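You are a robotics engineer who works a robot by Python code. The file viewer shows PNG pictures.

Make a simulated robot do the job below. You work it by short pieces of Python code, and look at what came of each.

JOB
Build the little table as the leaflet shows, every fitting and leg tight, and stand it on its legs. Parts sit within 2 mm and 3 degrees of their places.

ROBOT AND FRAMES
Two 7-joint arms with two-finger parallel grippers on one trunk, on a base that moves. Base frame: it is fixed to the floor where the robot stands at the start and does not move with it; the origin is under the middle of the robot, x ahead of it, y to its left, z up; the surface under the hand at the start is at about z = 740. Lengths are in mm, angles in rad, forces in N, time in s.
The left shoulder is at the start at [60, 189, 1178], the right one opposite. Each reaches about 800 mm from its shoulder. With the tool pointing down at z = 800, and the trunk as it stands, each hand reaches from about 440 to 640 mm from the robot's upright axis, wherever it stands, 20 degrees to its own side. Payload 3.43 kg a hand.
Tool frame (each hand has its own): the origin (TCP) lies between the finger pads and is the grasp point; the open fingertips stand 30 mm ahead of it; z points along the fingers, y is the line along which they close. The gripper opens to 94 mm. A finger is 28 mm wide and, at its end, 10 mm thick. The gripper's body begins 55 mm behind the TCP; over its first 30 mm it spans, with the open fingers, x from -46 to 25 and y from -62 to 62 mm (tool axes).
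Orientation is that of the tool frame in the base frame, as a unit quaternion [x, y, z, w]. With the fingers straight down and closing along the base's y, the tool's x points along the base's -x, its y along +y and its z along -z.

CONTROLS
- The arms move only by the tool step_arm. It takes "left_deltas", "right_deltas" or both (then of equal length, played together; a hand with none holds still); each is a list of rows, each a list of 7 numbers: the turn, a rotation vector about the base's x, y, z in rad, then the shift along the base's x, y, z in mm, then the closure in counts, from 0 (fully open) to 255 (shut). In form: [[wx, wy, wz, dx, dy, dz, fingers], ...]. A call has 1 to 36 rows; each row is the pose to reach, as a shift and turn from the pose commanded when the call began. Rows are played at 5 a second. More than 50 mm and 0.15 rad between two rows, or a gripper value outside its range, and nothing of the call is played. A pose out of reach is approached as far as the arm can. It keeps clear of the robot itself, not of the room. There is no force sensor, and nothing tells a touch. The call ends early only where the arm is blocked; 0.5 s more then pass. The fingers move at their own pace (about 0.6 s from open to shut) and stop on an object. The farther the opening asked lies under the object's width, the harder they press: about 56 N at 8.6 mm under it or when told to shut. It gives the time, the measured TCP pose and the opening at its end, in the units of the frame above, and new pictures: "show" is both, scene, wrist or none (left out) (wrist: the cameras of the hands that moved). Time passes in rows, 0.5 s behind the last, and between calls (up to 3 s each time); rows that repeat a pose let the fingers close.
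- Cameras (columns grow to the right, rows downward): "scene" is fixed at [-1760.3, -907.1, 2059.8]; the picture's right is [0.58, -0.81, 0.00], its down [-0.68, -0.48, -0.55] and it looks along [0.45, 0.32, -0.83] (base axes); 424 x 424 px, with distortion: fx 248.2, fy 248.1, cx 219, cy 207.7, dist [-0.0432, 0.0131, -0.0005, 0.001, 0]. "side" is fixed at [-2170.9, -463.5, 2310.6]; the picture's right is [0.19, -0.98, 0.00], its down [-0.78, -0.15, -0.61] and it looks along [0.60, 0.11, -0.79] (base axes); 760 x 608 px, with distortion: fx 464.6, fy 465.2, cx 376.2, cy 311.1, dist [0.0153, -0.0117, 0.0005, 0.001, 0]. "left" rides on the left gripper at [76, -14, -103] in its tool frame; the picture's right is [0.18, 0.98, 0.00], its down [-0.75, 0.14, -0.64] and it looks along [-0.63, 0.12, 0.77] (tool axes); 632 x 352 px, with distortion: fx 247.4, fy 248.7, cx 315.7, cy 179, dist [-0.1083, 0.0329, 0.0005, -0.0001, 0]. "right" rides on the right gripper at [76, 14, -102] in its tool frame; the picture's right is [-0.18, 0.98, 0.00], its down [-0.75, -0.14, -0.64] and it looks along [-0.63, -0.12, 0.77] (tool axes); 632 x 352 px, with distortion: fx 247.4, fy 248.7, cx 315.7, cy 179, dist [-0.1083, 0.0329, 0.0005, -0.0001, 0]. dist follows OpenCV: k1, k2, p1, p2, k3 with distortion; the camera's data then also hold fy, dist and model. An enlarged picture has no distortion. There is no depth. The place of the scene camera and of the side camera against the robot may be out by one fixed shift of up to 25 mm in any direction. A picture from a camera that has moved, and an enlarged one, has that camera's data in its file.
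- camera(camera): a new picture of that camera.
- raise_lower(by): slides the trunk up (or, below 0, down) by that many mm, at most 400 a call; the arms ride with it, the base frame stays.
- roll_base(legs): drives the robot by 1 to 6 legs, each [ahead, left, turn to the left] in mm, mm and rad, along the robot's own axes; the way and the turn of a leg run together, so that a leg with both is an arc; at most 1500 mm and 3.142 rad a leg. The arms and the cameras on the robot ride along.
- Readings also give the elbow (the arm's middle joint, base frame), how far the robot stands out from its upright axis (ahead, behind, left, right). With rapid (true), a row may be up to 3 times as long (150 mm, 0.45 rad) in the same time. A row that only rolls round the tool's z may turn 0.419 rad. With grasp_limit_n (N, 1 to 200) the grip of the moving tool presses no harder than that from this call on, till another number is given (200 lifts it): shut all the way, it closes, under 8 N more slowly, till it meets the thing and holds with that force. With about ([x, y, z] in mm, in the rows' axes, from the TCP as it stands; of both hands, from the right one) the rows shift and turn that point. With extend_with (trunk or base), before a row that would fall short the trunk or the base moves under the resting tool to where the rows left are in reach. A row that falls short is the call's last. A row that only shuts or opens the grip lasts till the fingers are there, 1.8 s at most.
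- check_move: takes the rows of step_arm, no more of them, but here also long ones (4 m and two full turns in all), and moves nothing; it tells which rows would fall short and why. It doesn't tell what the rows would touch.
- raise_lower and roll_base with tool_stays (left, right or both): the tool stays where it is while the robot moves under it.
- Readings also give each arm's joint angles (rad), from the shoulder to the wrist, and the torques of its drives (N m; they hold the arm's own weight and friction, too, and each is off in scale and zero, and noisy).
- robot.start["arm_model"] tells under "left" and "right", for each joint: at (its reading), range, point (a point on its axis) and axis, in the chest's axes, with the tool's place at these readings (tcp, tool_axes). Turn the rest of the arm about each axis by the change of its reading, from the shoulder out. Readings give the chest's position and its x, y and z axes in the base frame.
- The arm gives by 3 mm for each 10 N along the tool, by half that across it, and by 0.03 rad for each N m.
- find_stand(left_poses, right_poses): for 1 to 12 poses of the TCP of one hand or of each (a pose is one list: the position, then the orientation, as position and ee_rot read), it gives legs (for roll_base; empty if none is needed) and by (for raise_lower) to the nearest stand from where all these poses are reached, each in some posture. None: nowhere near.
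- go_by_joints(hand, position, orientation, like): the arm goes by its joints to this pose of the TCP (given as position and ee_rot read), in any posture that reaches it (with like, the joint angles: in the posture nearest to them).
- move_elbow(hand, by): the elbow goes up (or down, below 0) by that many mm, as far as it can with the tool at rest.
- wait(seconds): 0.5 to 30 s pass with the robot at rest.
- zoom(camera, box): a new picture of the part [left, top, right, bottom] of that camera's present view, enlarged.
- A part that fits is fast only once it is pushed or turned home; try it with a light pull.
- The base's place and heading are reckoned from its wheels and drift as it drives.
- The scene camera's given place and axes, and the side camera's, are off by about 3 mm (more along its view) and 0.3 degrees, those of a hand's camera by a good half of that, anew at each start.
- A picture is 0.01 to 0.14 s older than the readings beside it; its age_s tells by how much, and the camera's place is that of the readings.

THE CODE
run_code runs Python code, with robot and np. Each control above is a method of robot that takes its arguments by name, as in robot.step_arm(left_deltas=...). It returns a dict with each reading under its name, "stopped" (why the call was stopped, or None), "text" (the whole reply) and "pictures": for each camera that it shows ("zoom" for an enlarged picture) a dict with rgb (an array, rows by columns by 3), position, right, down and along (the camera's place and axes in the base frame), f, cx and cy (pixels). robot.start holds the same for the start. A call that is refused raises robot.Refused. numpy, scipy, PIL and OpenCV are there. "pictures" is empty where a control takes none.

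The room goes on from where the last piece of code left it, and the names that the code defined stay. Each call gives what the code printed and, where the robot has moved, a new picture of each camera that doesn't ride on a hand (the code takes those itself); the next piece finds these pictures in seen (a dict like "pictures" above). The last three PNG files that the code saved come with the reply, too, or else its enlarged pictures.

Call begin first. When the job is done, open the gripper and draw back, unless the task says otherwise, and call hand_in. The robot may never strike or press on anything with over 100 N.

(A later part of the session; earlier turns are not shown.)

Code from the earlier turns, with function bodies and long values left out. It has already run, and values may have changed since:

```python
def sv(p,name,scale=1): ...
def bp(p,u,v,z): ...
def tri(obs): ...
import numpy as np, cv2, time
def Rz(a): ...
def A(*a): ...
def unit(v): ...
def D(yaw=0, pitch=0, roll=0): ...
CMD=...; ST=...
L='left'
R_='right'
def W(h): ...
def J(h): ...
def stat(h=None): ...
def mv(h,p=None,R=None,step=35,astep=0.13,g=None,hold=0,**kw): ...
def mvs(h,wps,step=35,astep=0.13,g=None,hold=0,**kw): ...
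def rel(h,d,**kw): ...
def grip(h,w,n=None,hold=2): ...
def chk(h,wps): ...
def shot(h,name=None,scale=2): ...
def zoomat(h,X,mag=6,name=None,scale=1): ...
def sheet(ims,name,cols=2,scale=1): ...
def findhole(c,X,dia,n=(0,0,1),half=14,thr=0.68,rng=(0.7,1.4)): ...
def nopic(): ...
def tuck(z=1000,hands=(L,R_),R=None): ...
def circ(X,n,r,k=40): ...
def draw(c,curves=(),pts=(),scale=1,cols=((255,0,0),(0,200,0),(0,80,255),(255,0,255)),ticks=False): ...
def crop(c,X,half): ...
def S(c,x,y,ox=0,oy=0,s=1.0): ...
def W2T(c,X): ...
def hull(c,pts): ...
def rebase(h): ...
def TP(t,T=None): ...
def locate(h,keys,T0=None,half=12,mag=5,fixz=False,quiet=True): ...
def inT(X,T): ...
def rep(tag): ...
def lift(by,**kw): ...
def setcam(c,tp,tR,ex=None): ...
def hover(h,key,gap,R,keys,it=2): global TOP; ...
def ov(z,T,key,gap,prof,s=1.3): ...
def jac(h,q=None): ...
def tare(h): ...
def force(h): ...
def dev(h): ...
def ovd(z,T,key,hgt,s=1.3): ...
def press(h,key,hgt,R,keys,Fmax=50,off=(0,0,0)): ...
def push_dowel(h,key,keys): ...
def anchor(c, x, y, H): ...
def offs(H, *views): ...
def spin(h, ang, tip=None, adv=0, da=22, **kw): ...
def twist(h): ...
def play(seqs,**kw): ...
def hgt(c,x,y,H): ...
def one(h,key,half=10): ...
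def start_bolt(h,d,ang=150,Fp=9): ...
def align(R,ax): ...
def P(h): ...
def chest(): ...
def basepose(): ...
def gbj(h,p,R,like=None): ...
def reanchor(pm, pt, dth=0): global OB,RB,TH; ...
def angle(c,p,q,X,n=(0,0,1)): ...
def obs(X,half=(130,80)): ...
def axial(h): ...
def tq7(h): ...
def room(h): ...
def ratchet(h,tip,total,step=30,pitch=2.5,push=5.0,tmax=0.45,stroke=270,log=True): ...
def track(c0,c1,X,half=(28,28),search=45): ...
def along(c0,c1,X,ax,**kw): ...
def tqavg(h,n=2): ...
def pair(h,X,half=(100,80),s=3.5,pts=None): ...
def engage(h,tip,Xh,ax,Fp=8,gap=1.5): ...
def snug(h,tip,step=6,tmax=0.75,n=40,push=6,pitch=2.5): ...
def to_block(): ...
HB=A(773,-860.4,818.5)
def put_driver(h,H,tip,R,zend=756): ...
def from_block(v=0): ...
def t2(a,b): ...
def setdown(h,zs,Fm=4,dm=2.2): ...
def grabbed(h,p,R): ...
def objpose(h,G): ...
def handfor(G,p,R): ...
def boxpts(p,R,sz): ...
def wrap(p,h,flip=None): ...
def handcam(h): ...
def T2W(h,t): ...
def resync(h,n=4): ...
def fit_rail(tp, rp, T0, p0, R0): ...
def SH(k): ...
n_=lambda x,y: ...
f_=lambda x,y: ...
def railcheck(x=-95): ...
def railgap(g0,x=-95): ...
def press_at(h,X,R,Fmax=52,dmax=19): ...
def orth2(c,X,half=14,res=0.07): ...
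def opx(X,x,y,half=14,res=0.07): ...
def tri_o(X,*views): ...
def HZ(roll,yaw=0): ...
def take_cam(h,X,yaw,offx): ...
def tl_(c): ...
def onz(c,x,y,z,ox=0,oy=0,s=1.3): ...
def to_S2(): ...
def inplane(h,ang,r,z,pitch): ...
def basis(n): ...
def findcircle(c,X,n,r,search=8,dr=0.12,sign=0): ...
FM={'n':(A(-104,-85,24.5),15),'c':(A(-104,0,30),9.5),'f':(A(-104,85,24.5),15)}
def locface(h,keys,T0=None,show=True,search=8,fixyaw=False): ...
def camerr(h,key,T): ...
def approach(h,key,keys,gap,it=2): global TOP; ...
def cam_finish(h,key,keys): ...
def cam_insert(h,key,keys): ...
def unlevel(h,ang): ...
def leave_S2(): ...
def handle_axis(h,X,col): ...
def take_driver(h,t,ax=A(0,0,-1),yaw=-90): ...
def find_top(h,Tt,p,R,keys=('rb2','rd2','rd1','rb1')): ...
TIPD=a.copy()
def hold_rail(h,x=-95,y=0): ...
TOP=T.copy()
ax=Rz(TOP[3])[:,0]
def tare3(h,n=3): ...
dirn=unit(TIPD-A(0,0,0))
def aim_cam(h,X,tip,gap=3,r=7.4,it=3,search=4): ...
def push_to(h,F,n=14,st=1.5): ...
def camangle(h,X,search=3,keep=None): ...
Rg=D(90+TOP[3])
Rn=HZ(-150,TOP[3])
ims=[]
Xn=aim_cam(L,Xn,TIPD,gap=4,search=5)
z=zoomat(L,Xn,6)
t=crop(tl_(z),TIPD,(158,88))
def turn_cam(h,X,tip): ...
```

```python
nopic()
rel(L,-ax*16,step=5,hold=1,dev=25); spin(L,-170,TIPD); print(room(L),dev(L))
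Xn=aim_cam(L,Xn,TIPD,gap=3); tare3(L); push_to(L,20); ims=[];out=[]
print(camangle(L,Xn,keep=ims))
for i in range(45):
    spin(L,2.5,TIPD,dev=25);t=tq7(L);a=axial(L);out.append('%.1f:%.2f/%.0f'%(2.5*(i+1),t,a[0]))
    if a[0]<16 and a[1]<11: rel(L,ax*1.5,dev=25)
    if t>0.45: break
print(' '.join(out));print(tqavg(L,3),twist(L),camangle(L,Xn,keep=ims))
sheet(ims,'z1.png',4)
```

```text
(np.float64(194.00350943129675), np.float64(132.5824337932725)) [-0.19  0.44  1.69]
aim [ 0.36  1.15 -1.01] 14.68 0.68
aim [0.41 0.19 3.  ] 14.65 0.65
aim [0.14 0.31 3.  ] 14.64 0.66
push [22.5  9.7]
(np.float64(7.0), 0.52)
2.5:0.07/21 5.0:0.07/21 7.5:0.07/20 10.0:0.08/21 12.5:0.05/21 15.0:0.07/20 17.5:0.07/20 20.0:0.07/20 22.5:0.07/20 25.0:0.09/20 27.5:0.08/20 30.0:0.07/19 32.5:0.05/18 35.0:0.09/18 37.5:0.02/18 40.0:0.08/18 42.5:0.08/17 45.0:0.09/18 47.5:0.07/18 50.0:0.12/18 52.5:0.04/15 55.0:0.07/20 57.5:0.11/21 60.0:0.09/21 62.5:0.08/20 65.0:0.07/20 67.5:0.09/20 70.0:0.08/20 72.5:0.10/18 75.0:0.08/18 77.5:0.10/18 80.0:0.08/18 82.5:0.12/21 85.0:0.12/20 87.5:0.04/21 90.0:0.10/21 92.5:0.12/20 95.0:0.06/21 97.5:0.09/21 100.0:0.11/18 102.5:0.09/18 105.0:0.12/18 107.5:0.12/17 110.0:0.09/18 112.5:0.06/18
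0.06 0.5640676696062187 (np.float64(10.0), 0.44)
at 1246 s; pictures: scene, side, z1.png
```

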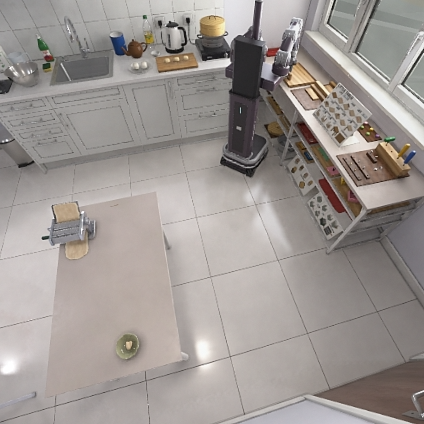

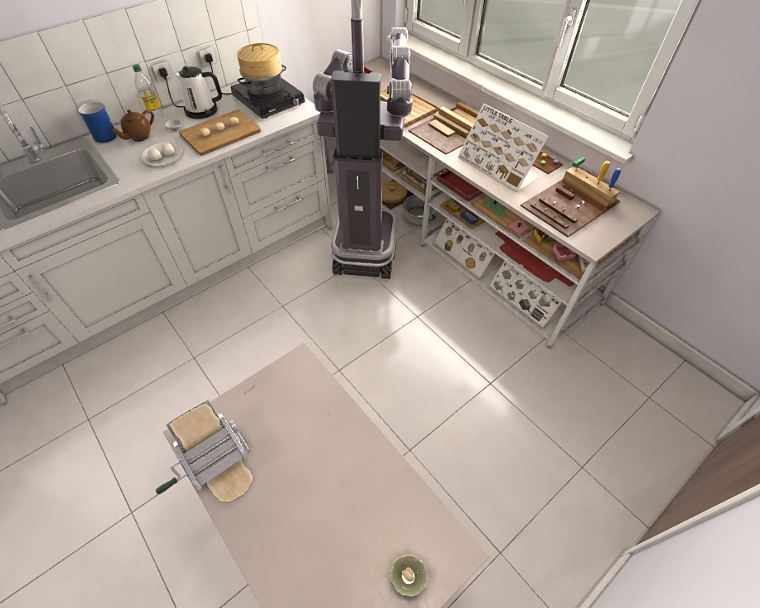

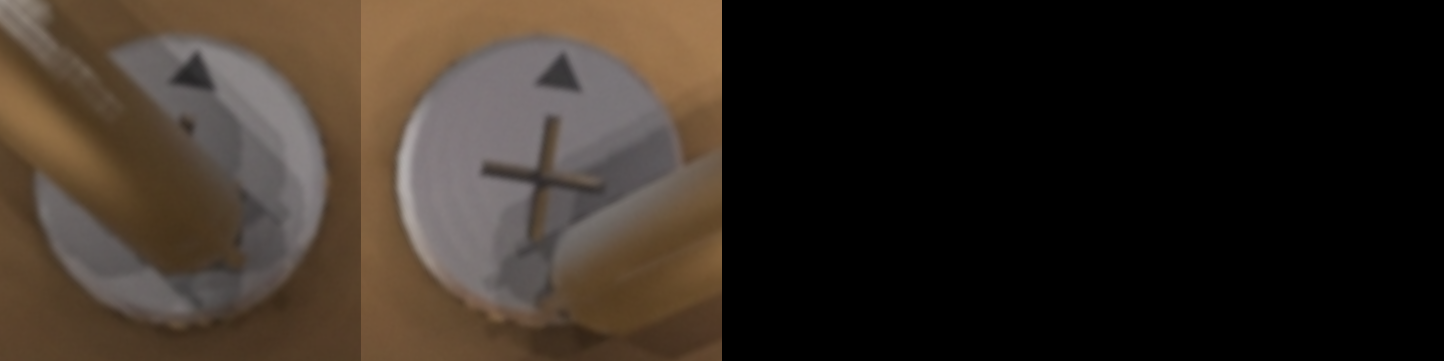

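```python
nopic()
rel(L,-ax*35,step=5,hold=2,dev=25); print(dev(L),W(L))
z=zoomat(L,T2W(L,TIPD),6);t=crop(tl_(z),TIPD,(200,120))
im=draw(t,[circ(TIPD-dirn*5,dirn,3.0),circ(TIPD,dirn,0.8)],[TIPD],scale=3,cols=((255,0,0),(0,255,0)))
sv(dict(rgb=im),'z1.png')
zz=zoomat(L,T2W(L,(0,0,20)),2.2);sv(dict(rgb=draw(tl_(zz),[np.array([A(TIPD[0]*s/136.5,TIPD[1]*s/136.5,s) for s in np.linspace(-50,136.5,20)])],scale=2,cols=((0,255,0),))),'z2.png')
sv(shot(R_),'z3.png',2)
```

```text
[-2.06 -2.04  1.62] 26.3
at 1248 s; pictures: scene, side, z1.png, z2.png, z3.png
```

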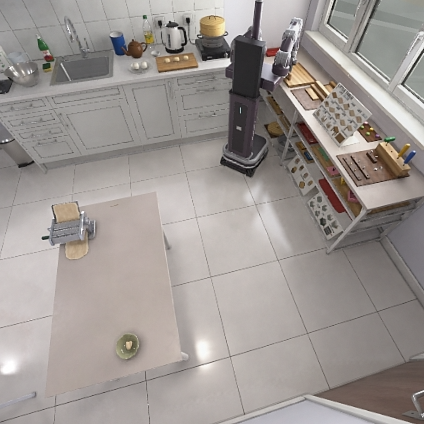

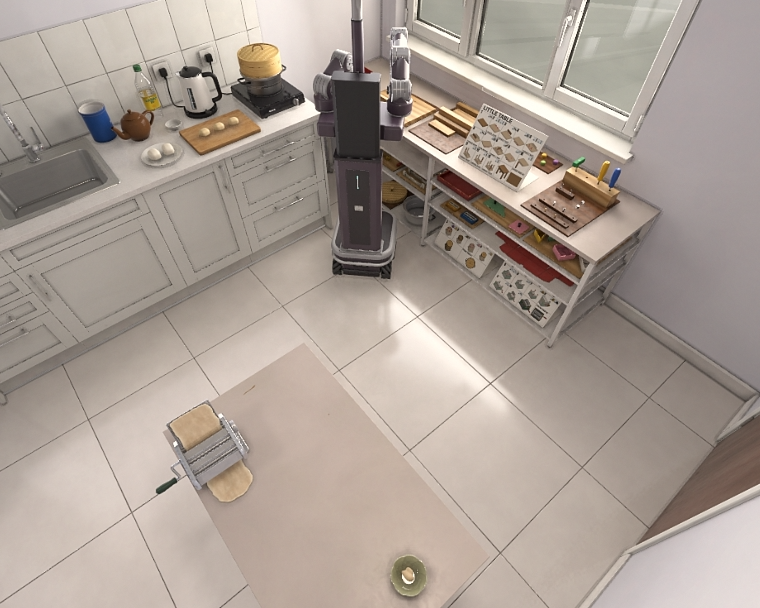

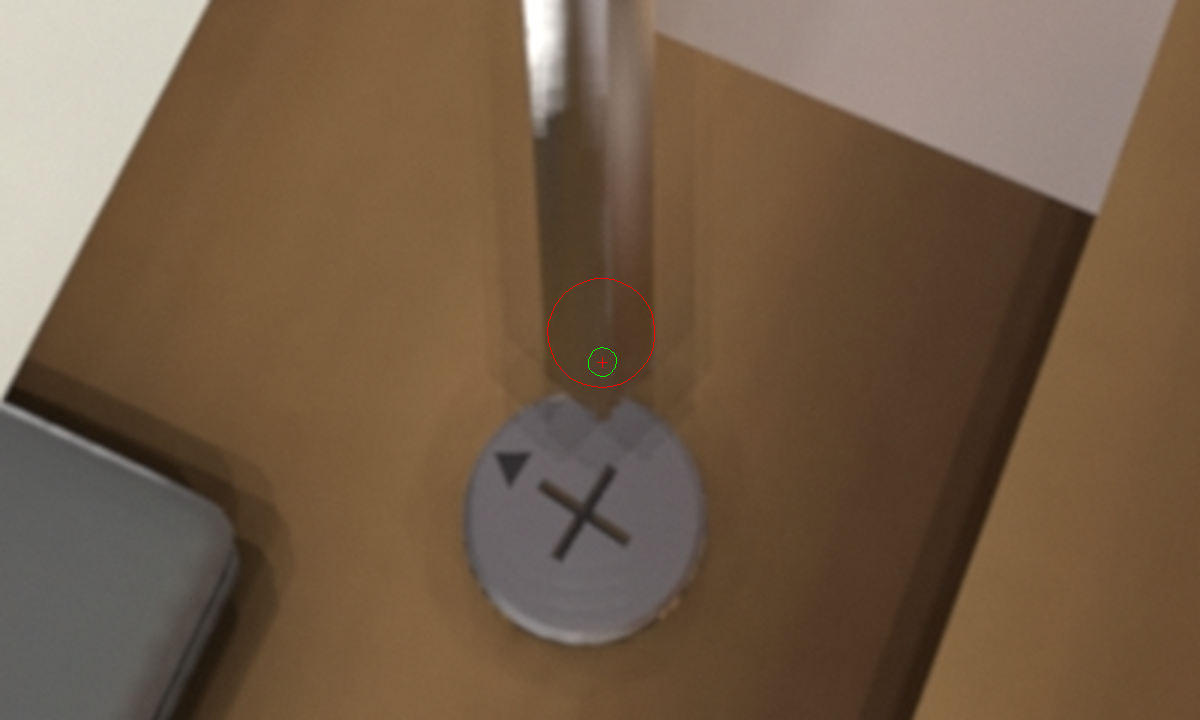

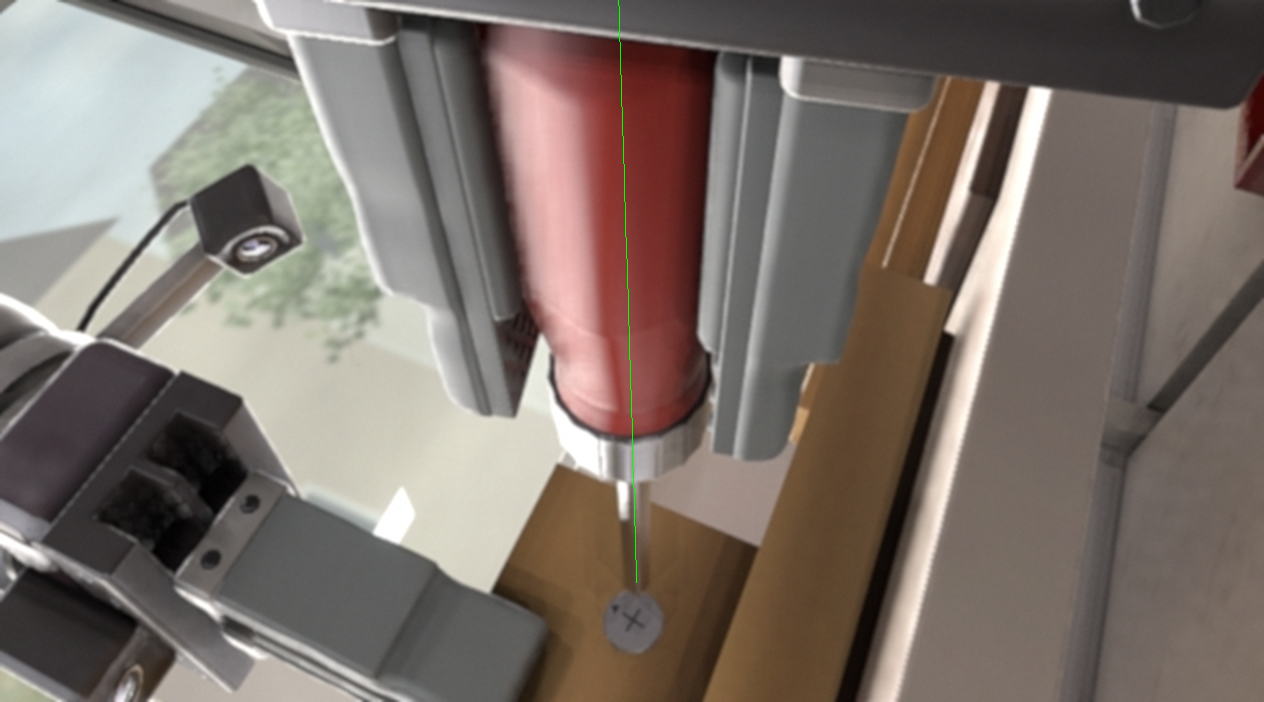

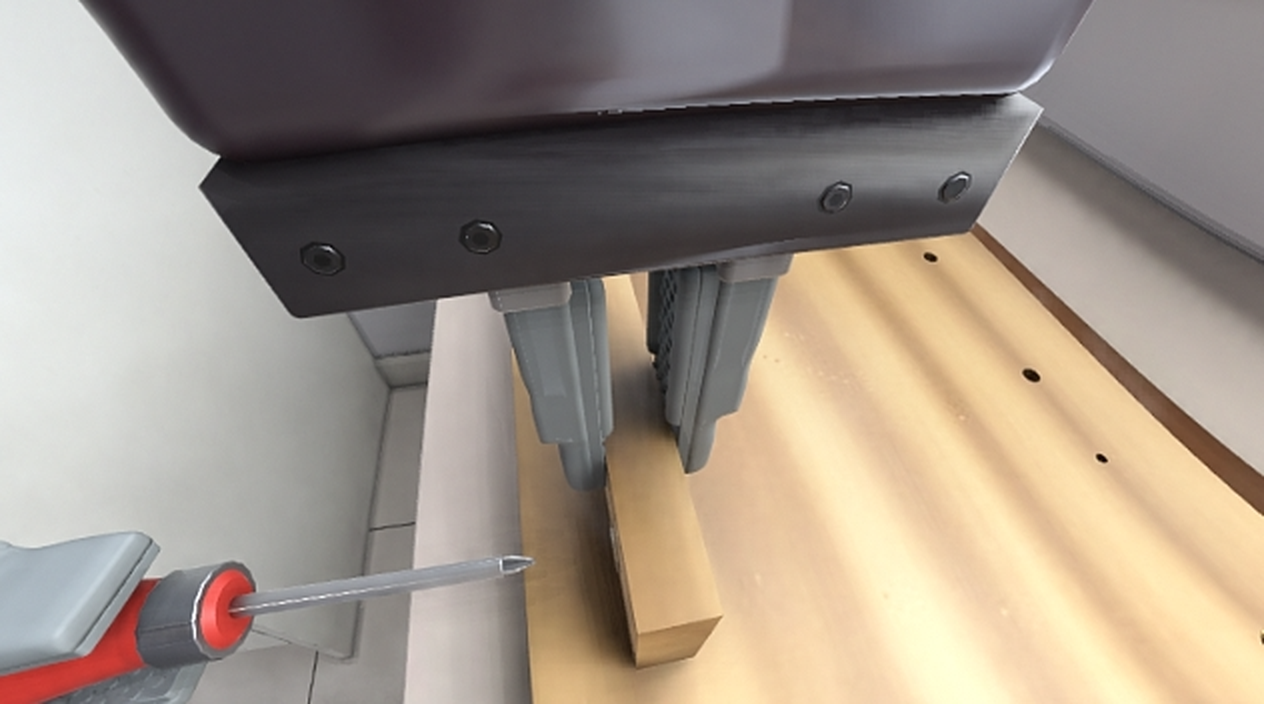

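```python
nopic()
Xt=T2W(L,TIPD+A(2,0,0))
a,b=pair(L,Xt,half=(100,80),s=3.5)
print(onz(t,602,420,136.5,s=3))
```

```text
[  1.58  -0.26 136.5 ]
at 1248 s; pictures: z1.png
```

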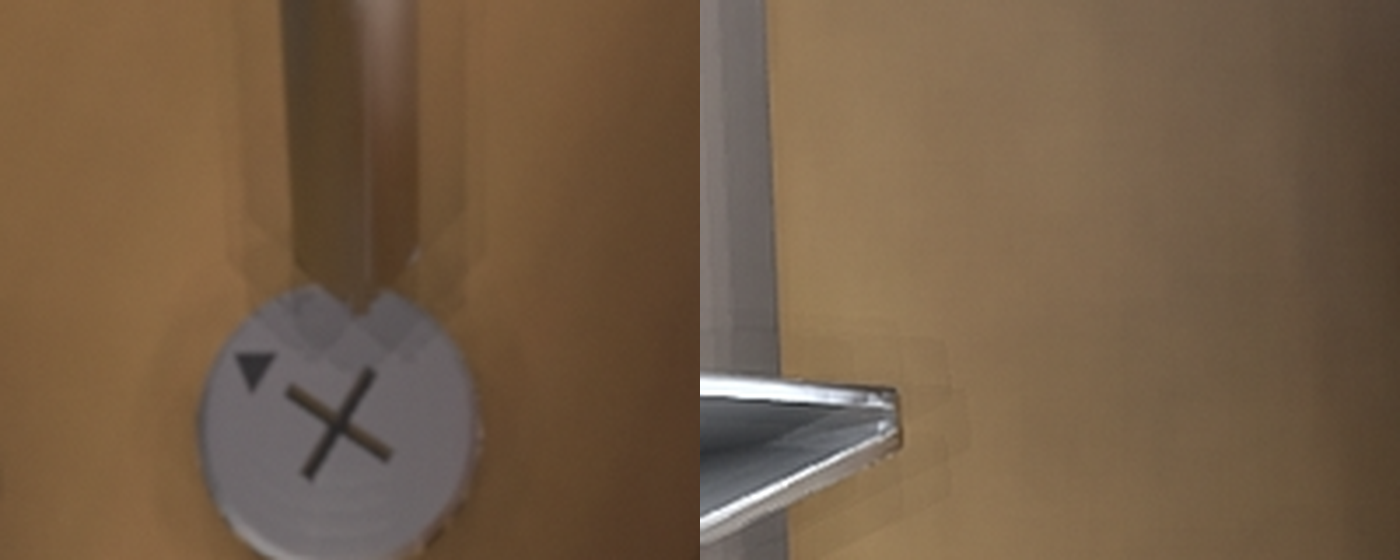

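```python
nopic()
X,res=tri([S(a,358,295,s=3.5),S(b,197,418,s=3.5)]);print(W2T(a,X),res, onz(a,358,295,136.5,s=3.5))
```

```text
[  0.16  -1.29 131.85] [2.08, 2.08] [  0.6  -0.  136.5]
at 1248 s; pictures: none, as the robot has not moved
```

```python
nopic()
TIPD=A(0.6,0.0,136.5);dirn=unit(TIPD)
spin(L,-110,TIPD)
resync(L)
mv(L,Xn-ax*10-CMD[L][1]@TIPD,step=8,hold=2)
Xn=aim_cam(L,Xn,TIPD,gap=3,search=6); tare3(L); push_to(L,5); ims=[]
print(camangle(L,Xn,keep=ims));sheet(ims,'z1.png',1,2)
```

```text
resync left [-0.55 -0.79  1.37] [-0.17  0.12 -0.17]
aim [-1.22 -1.12 10.  ] 14.6 0.62
aim [-0.37 -0.06  3.  ] 14.61 0.64
aim [-0.22  0.01  3.  ] 14.62 0.64
push [6.7 2.6]
(np.float64(8.0), 0.51)
at 1261 s; pictures: scene, side, z1.png
```

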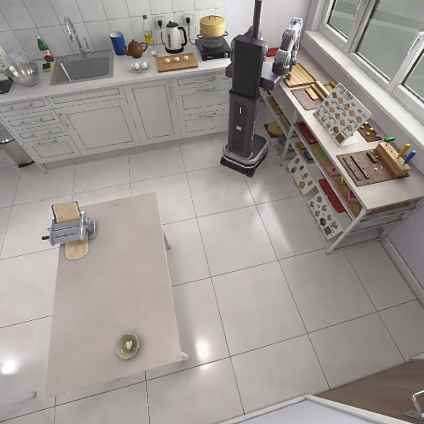

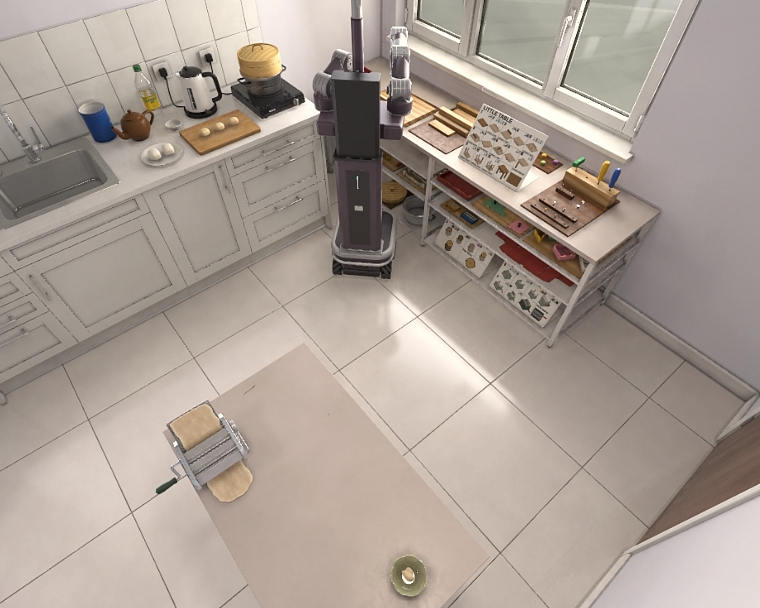

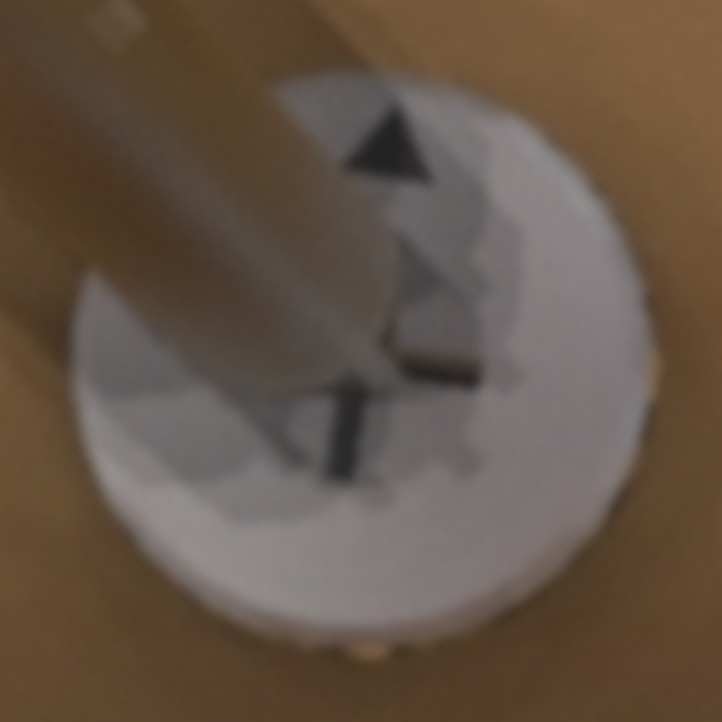

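```python
nopic()
push_to(L,19); ims=[];out=[]
for i in range(45):
    spin(L,2.5,TIPD,dev=25);t=tq7(L);a=axial(L);out.append('%.1f:%.2f/%.0f'%(2.5*(i+1),t,a[0]))
    if a[0]<16 and a[1]<11: rel(L,ax*1.5,dev=25)
    if t>0.4: break
print(' '.join(out));print(tqavg(L,3),twist(L),camangle(L,Xn,keep=ims))
sheet(ims,'z1.png',1,2)
```

```text
push [20.2 10.4]
2.5:0.06/18 5.0:0.06/20 7.5:0.00/19 10.0:0.02/20 12.5:0.04/19 15.0:0.02/19 17.5:0.03/19 20.0:0.02/18 22.5:0.03/20 25.0:0.07/18 27.5:0.05/19 30.0:0.08/18 32.5:0.01/16 35.0:0.06/19 37.5:0.01/18 40.0:0.03/18 42.5:0.05/16 45.0:0.04/17 47.5:0.05/17 50.0:0.08/17 52.5:0.92/16
0.8799999999999999 0.9621488800725165 (np.float64(63.0), 0.12)
at 1278 s; pictures: scene, side, z1.png
```

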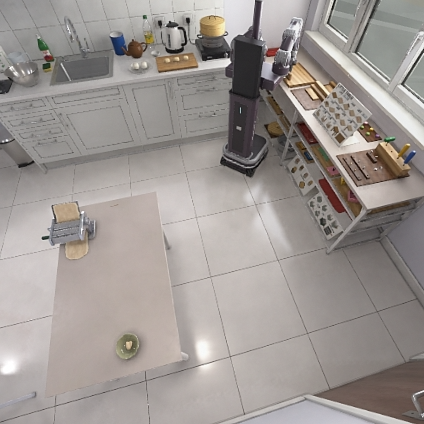

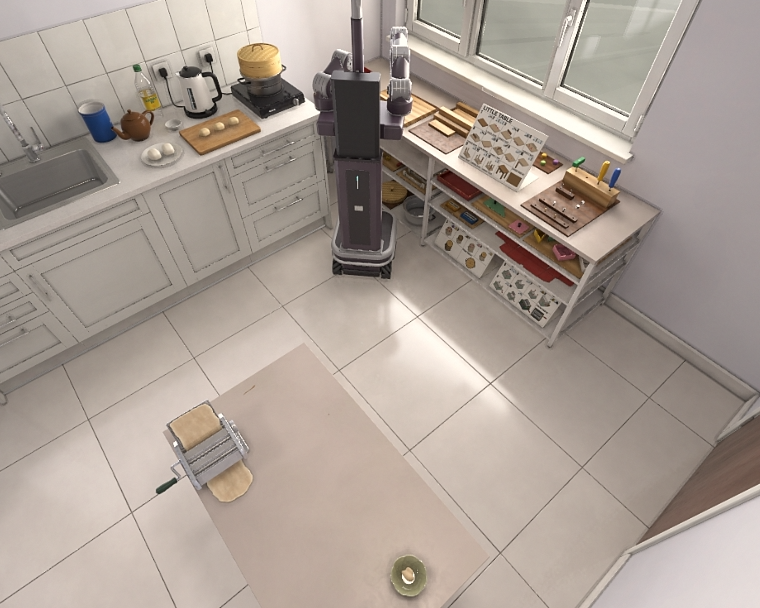

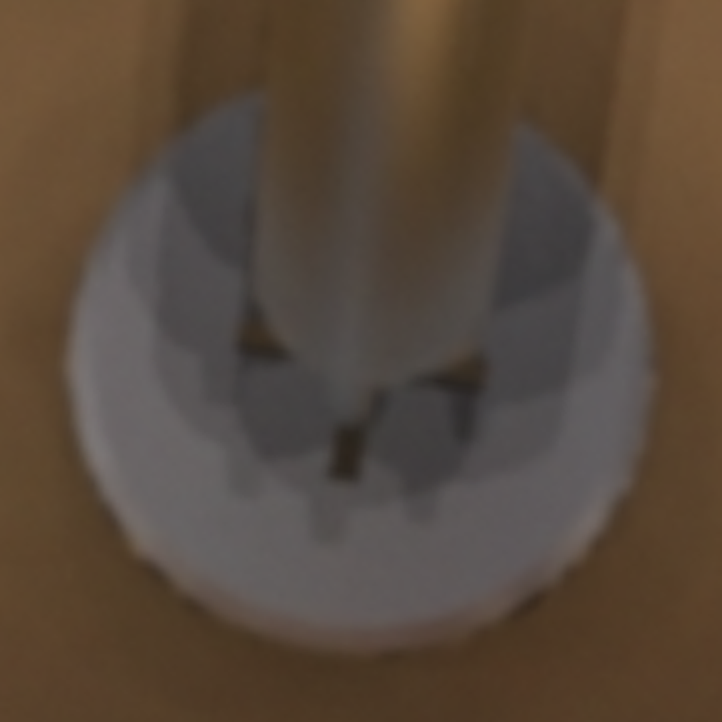

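```python
nopic()
spin(L,-6,TIPD,dev=25); rel(L,-ax*45,step=6,hold=2,dev=25); ims=[]; print(camangle(L,Xn,keep=ims,search=5))
grip(R_,44,hold=3); rel(R_,(0,0,70),hold=1)
mv(L,TP((-150,-60,27))-HZ(-90,TOP[3])@TIPD,HZ(-90,TOP[3]),hold=2)
z1=zoomat(L,TP((-104,-85,10)),4); z2=zoomat(L,TP((-104,60,10)),4)
sheet([np.rot90(z1['rgb'],1),np.rot90(z2['rgb'],1)],'z1.png',2,1.8); sheet(ims,'z2.png',1); stat()
```

```text
(np.float64(9.5), 0.44)
left p [265.96 298.98 798.9 ] err [-0.73  0.59  0.46] rerr [ 0.04 -0.11  0.35] w 26.3 q [-0.28  1.19  1.23  1.1  -0.52 -1.9   1.38]
right p [457.95 298.94 910.8 ] err [-0.26  0.5  -0.64] rerr [ 0.32 -0.13 -0.17] w 44.3 q [-0.13  0.69  0.35  1.49  0.    0.6  -0.67]
base [11.64 44.68  0.79] chest z 1146.2 t 1286.1
at 1286 s; pictures: scene, side, z1.png, z2.png
```

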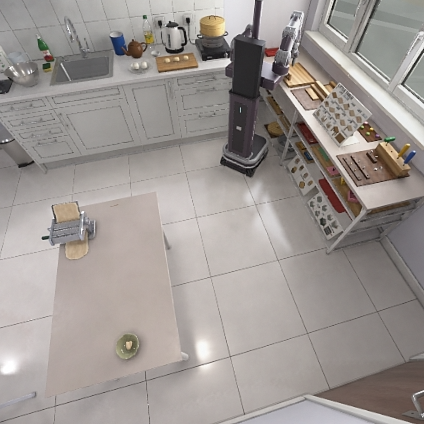

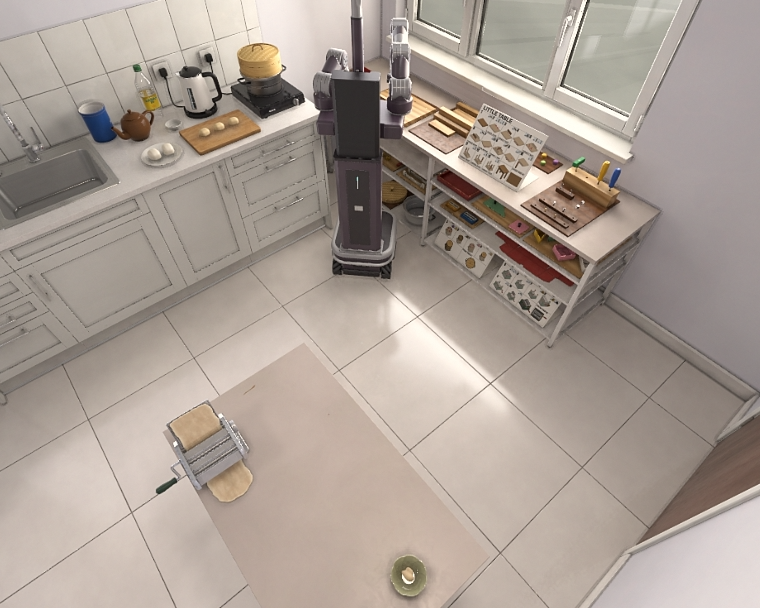

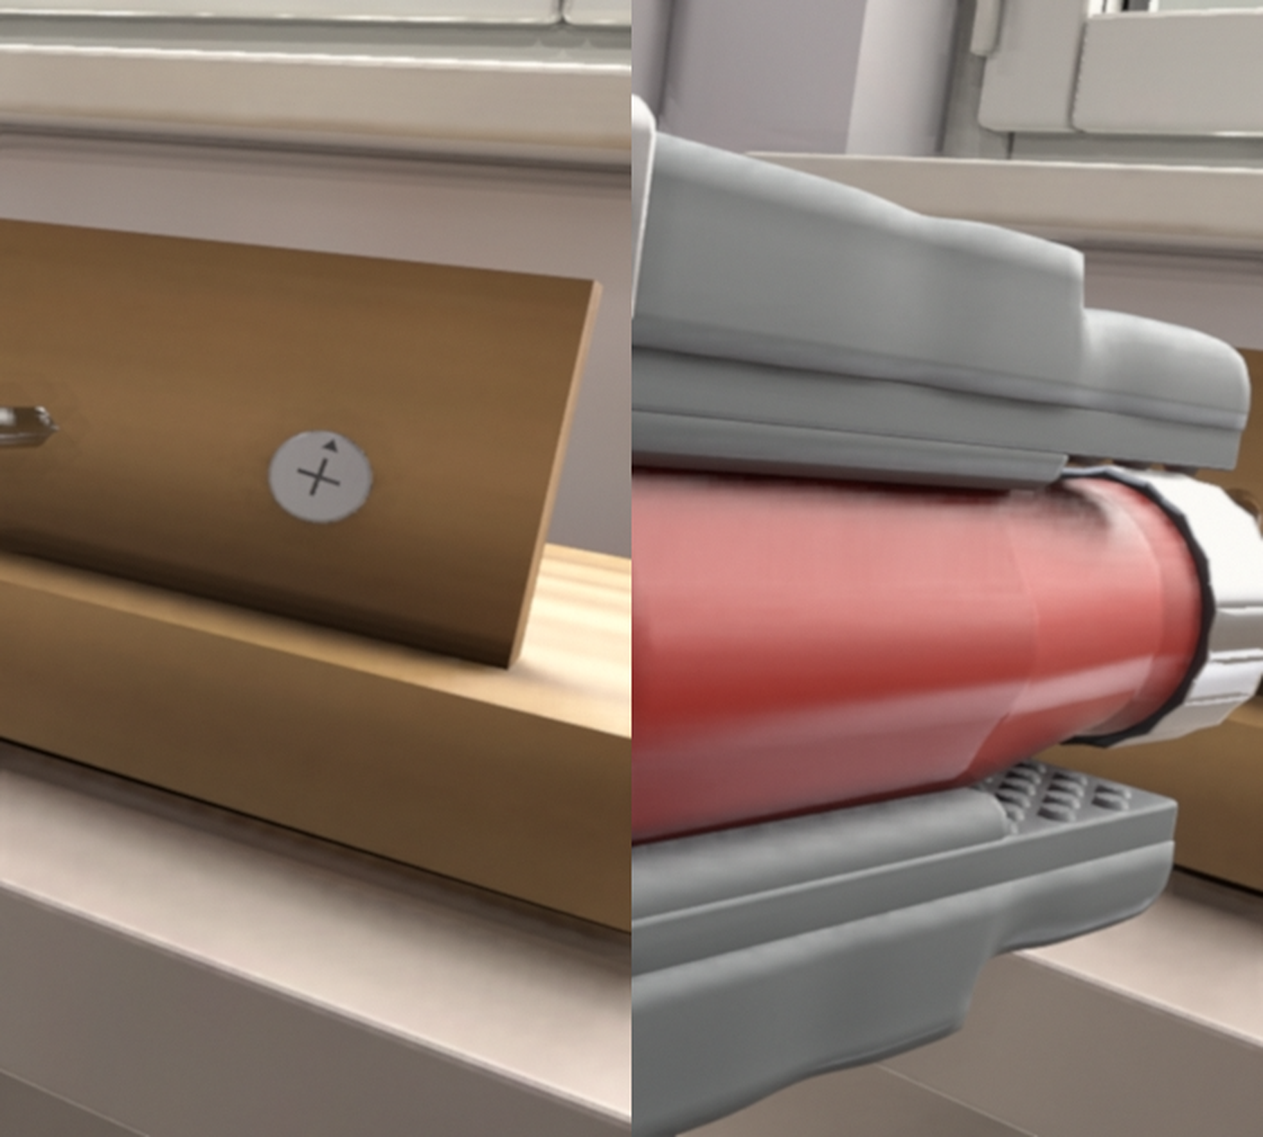

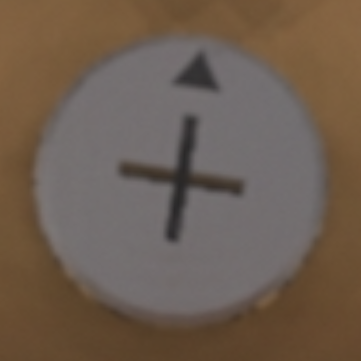

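```python
nopic()
def unlevel(h,ang,dz=0):
    mv(h,A(CMD[h][0][0]-20,CMD[h][0][1],890+dz))
    r=np.degrees(J(h)[6])*(1 if h==L else -1)
    spin(h,r)
    mv(h,*inplane(h,ang,445,930+dz,90));mvs(h,[inplane(h,ang,420,950+dz,45),inplane(h,ang,360,980+dz,0)],astep=.1)
mv(R_,A(440,230,1000),D(45))
unlevel(L,22,20)
stat()
```

```text
left p [254.63 352.22 999.2 ] err [ 1.14  0.45 -0.8 ] rerr [ 0.03 -0.25  0.02] w 26.3 q [-0.4   0.15  0.61  1.7   0.    0.68 -0.01]
right p [439.25 232.06 999.4 ] err [-0.75  2.06 -0.6 ] rerr [ 0.16 -0.16  0.17] w 44.3 q [-0.06  0.33  0.36  1.78  0.    0.67  0.05]
base [11.64 44.68  0.79] chest z 1144.3 t 1296.5
at 1297 s; pictures: scene, side
```

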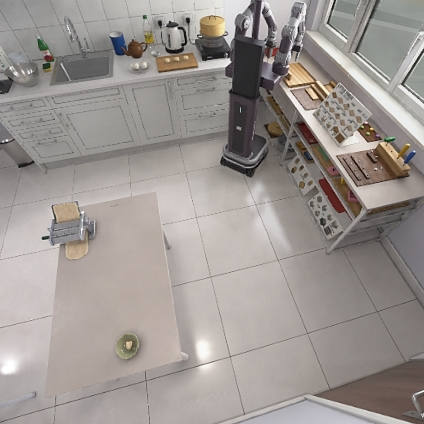

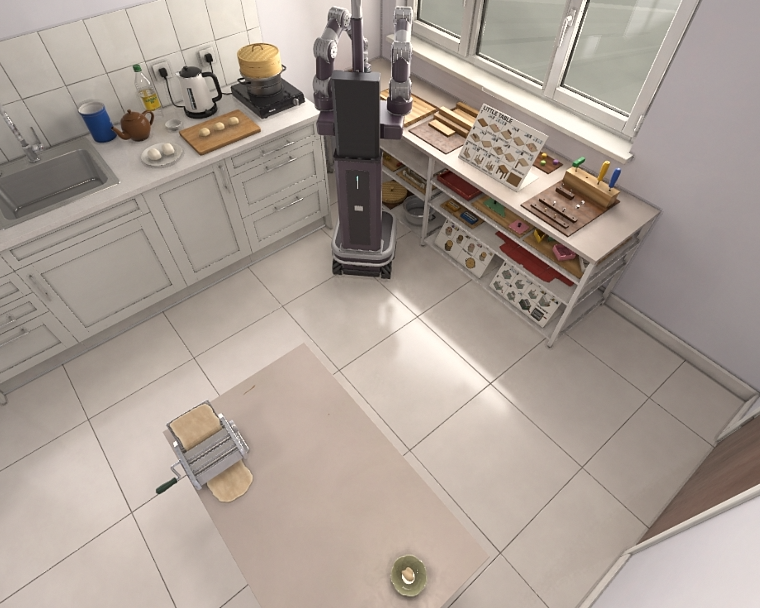

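```python
nopic()
lift(1258-ST['chest position'][2]); tuck(1080); leave_S2(); to_block()
print(HB); stat()
mv(L,A(600,-860,1110),D(-90)); mv(L,A(HB[0]-45,HB[1],1110),D(-90),hold=2)
c=shot(L); sv(dict(rgb=draw(c,[circ(HB,(0,0,1),5.5)],[T2W(L,TIPD)],scale=2)),'z1.png')
```

```text
[ 773.  -860.4  818.5]
left p [  290.29 -1112.71  1078.3 ] err [0. 0. 0.] rerr [0. 0. 0.] w 26.3 q [ 0.02 -0.08  0.75  2.06  0.    0.41 -0.02]
right p [  -88.6  -1112.91  1079.6 ] err [0. 0. 0.] rerr [0. 0. 0.] w 44.3 q [-0.01  0.05  0.54  2.2   0.    0.34  0.01]
base [  95.32 -798.     -1.57] chest z 1258.2 t 1320.7
at 1326 s; pictures: scene, side, z1.png
```

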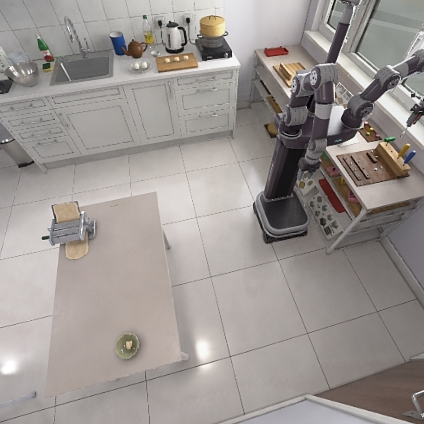

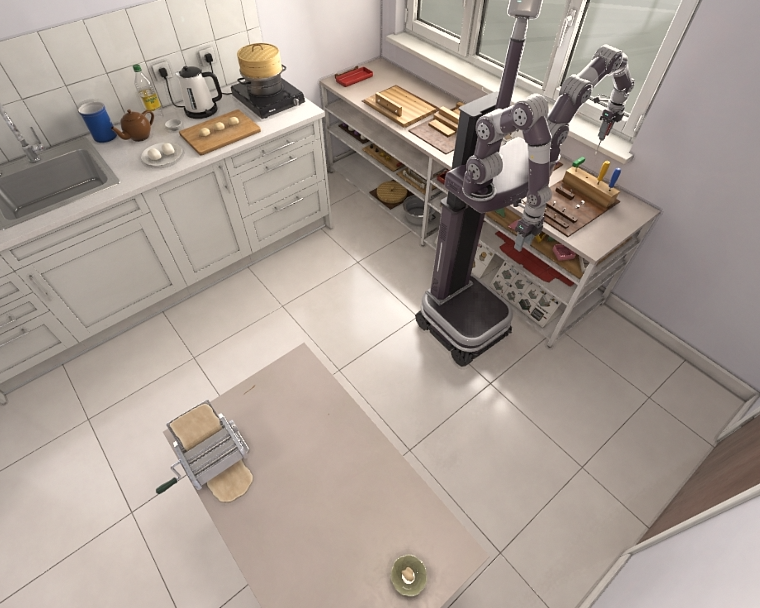

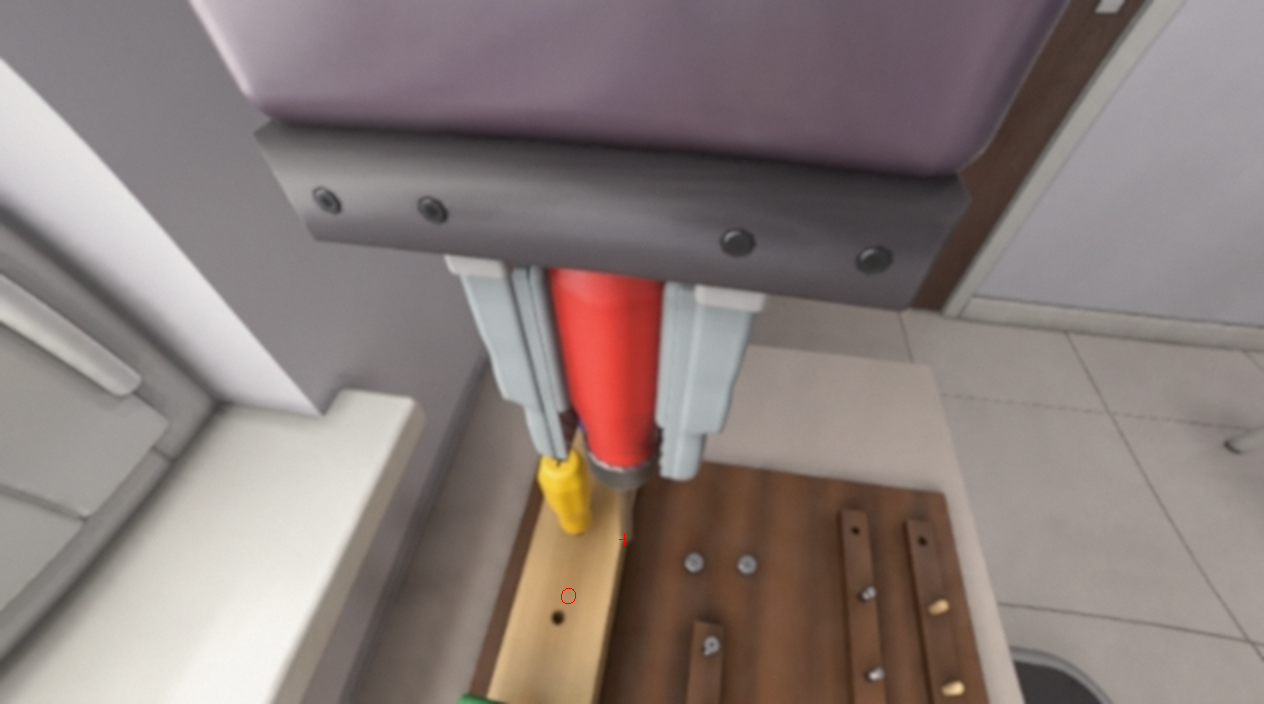

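```python
nopic()
Hm=bp(c,558/2,618/2,818.5); z=zoomat(L,Hm,6); f=findhole(z,Hm,11,half=12,thr=0.8); print(Hm,f)
reanchor(f[0],HB,0)
Rg=D(-90)
mv(L,A(HB[0],HB[1],1110)-Rg@A(TIPD[0],TIPD[1],0),Rg,hold=1)
mv(L,HB+A(0,0,70)-Rg@TIPD,Rg,step=20,hold=2)
z=zoomat(L,HB,5); f=findhole(z,HB,11,half=12,thr=0.8); print(f)
sv(dict(rgb=draw(z,[circ(HB,(0,0,1),5.5)],[T2W(L,TIPD)],scale=1.5)),'z1.png')
if f and np.linalg.norm(f[0]-HB)<5: put_driver(L,f[0],TIPD,Rg)
sv(shot(L),'z2.png',2)
```

```text
[ 776.29 -843.68  818.5 ] (array([ 777.68, -844.75,  818.5 ]), np.float64(10.861199004700763))
reanchor [ -4.68 -15.65] 0 base [  90.64 -813.65   -1.57]
(array([ 772.72, -858.79,  818.5 ]), np.float64(10.819502934190226))
hole [ 772.72 -858.79  818.5 ]
stopped at tip z 752 (5.372506078589184, 3.0999999999997945)
at 1340 s; pictures: scene, side, z1.png, z2.png
```

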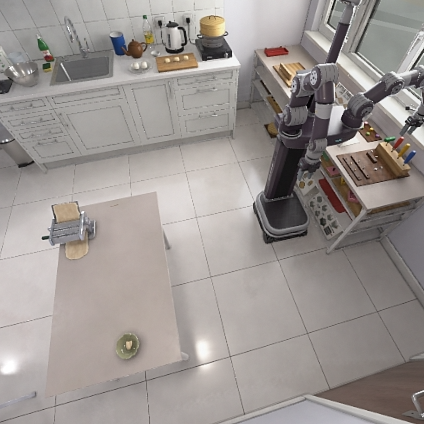

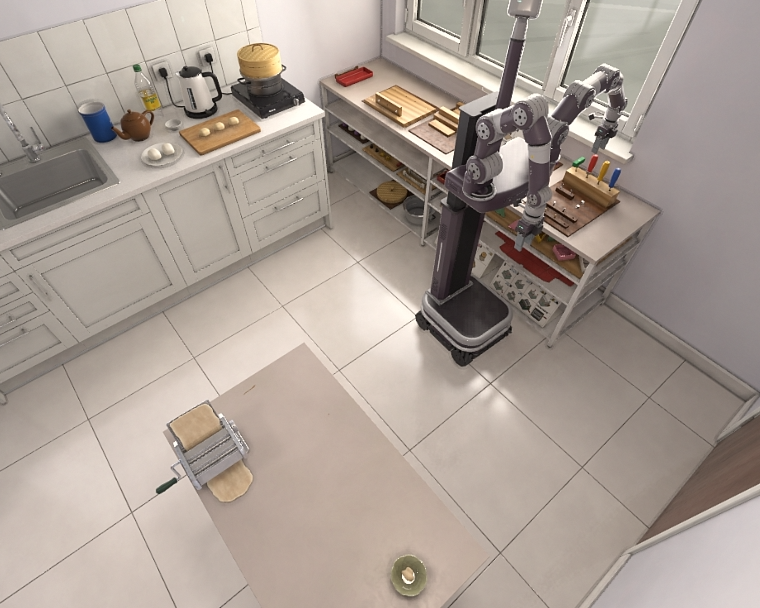

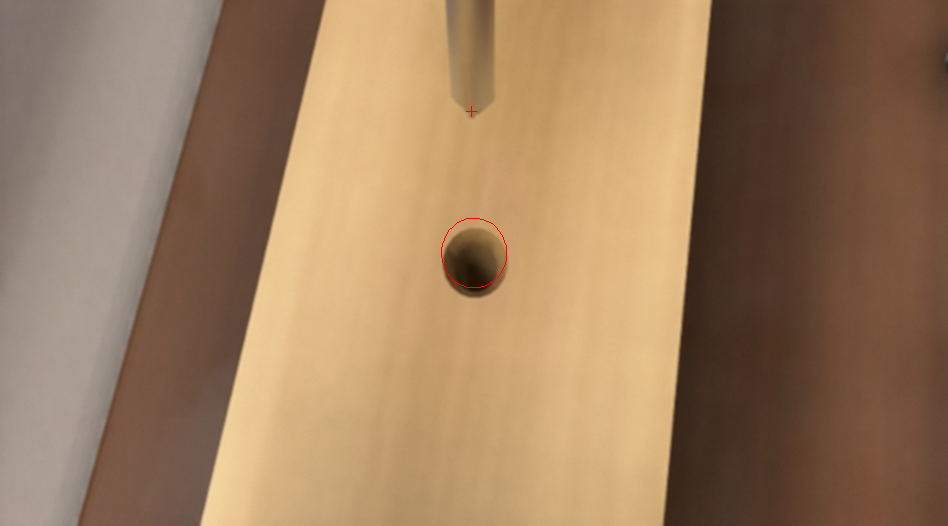

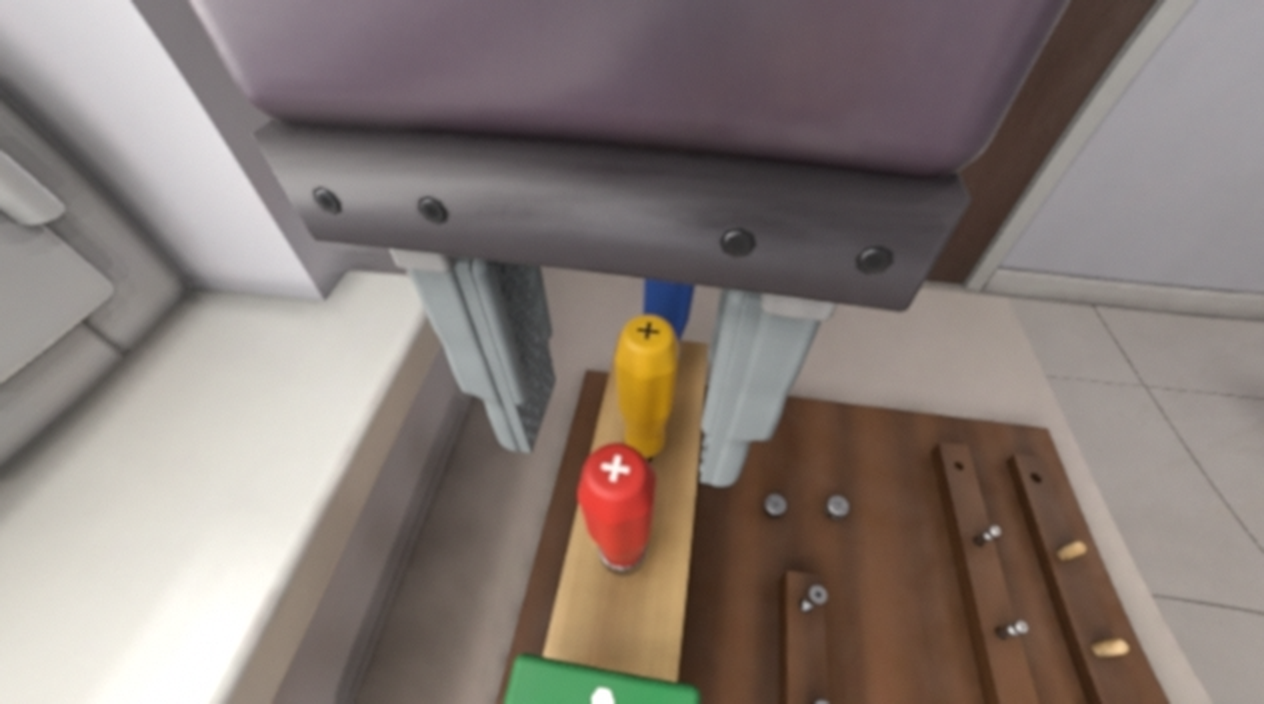

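```python
nopic()
TOPk=TOP.copy()
from_block(80); lift(1130-ST['chest position'][2])
T=find_top(L,TOPk,A(600,360,930),D(0)); print(T,TOPk)
c=shot(L); sv(dict(rgb=draw(c,[boxpts(TP((0,0,-12.5),T),Rz(T[3]),(270,375,25)),boxpts(TP((-95,0,30),T),Rz(T[3]),(18,230,60))],scale=2)),'z1.png')
```

```text
(np.float64(25.298221281347036), np.float64(0.0), np.float64(-21.0))
locate ['rd2', 'rd1', 'rb1'] [552.92 339.89 772.25   1.36] res 0.06
[552.92 339.89 772.25   1.36] [552.34 361.74 771.44   0.79]
at 1363 s; pictures: scene, side, z1.png
```

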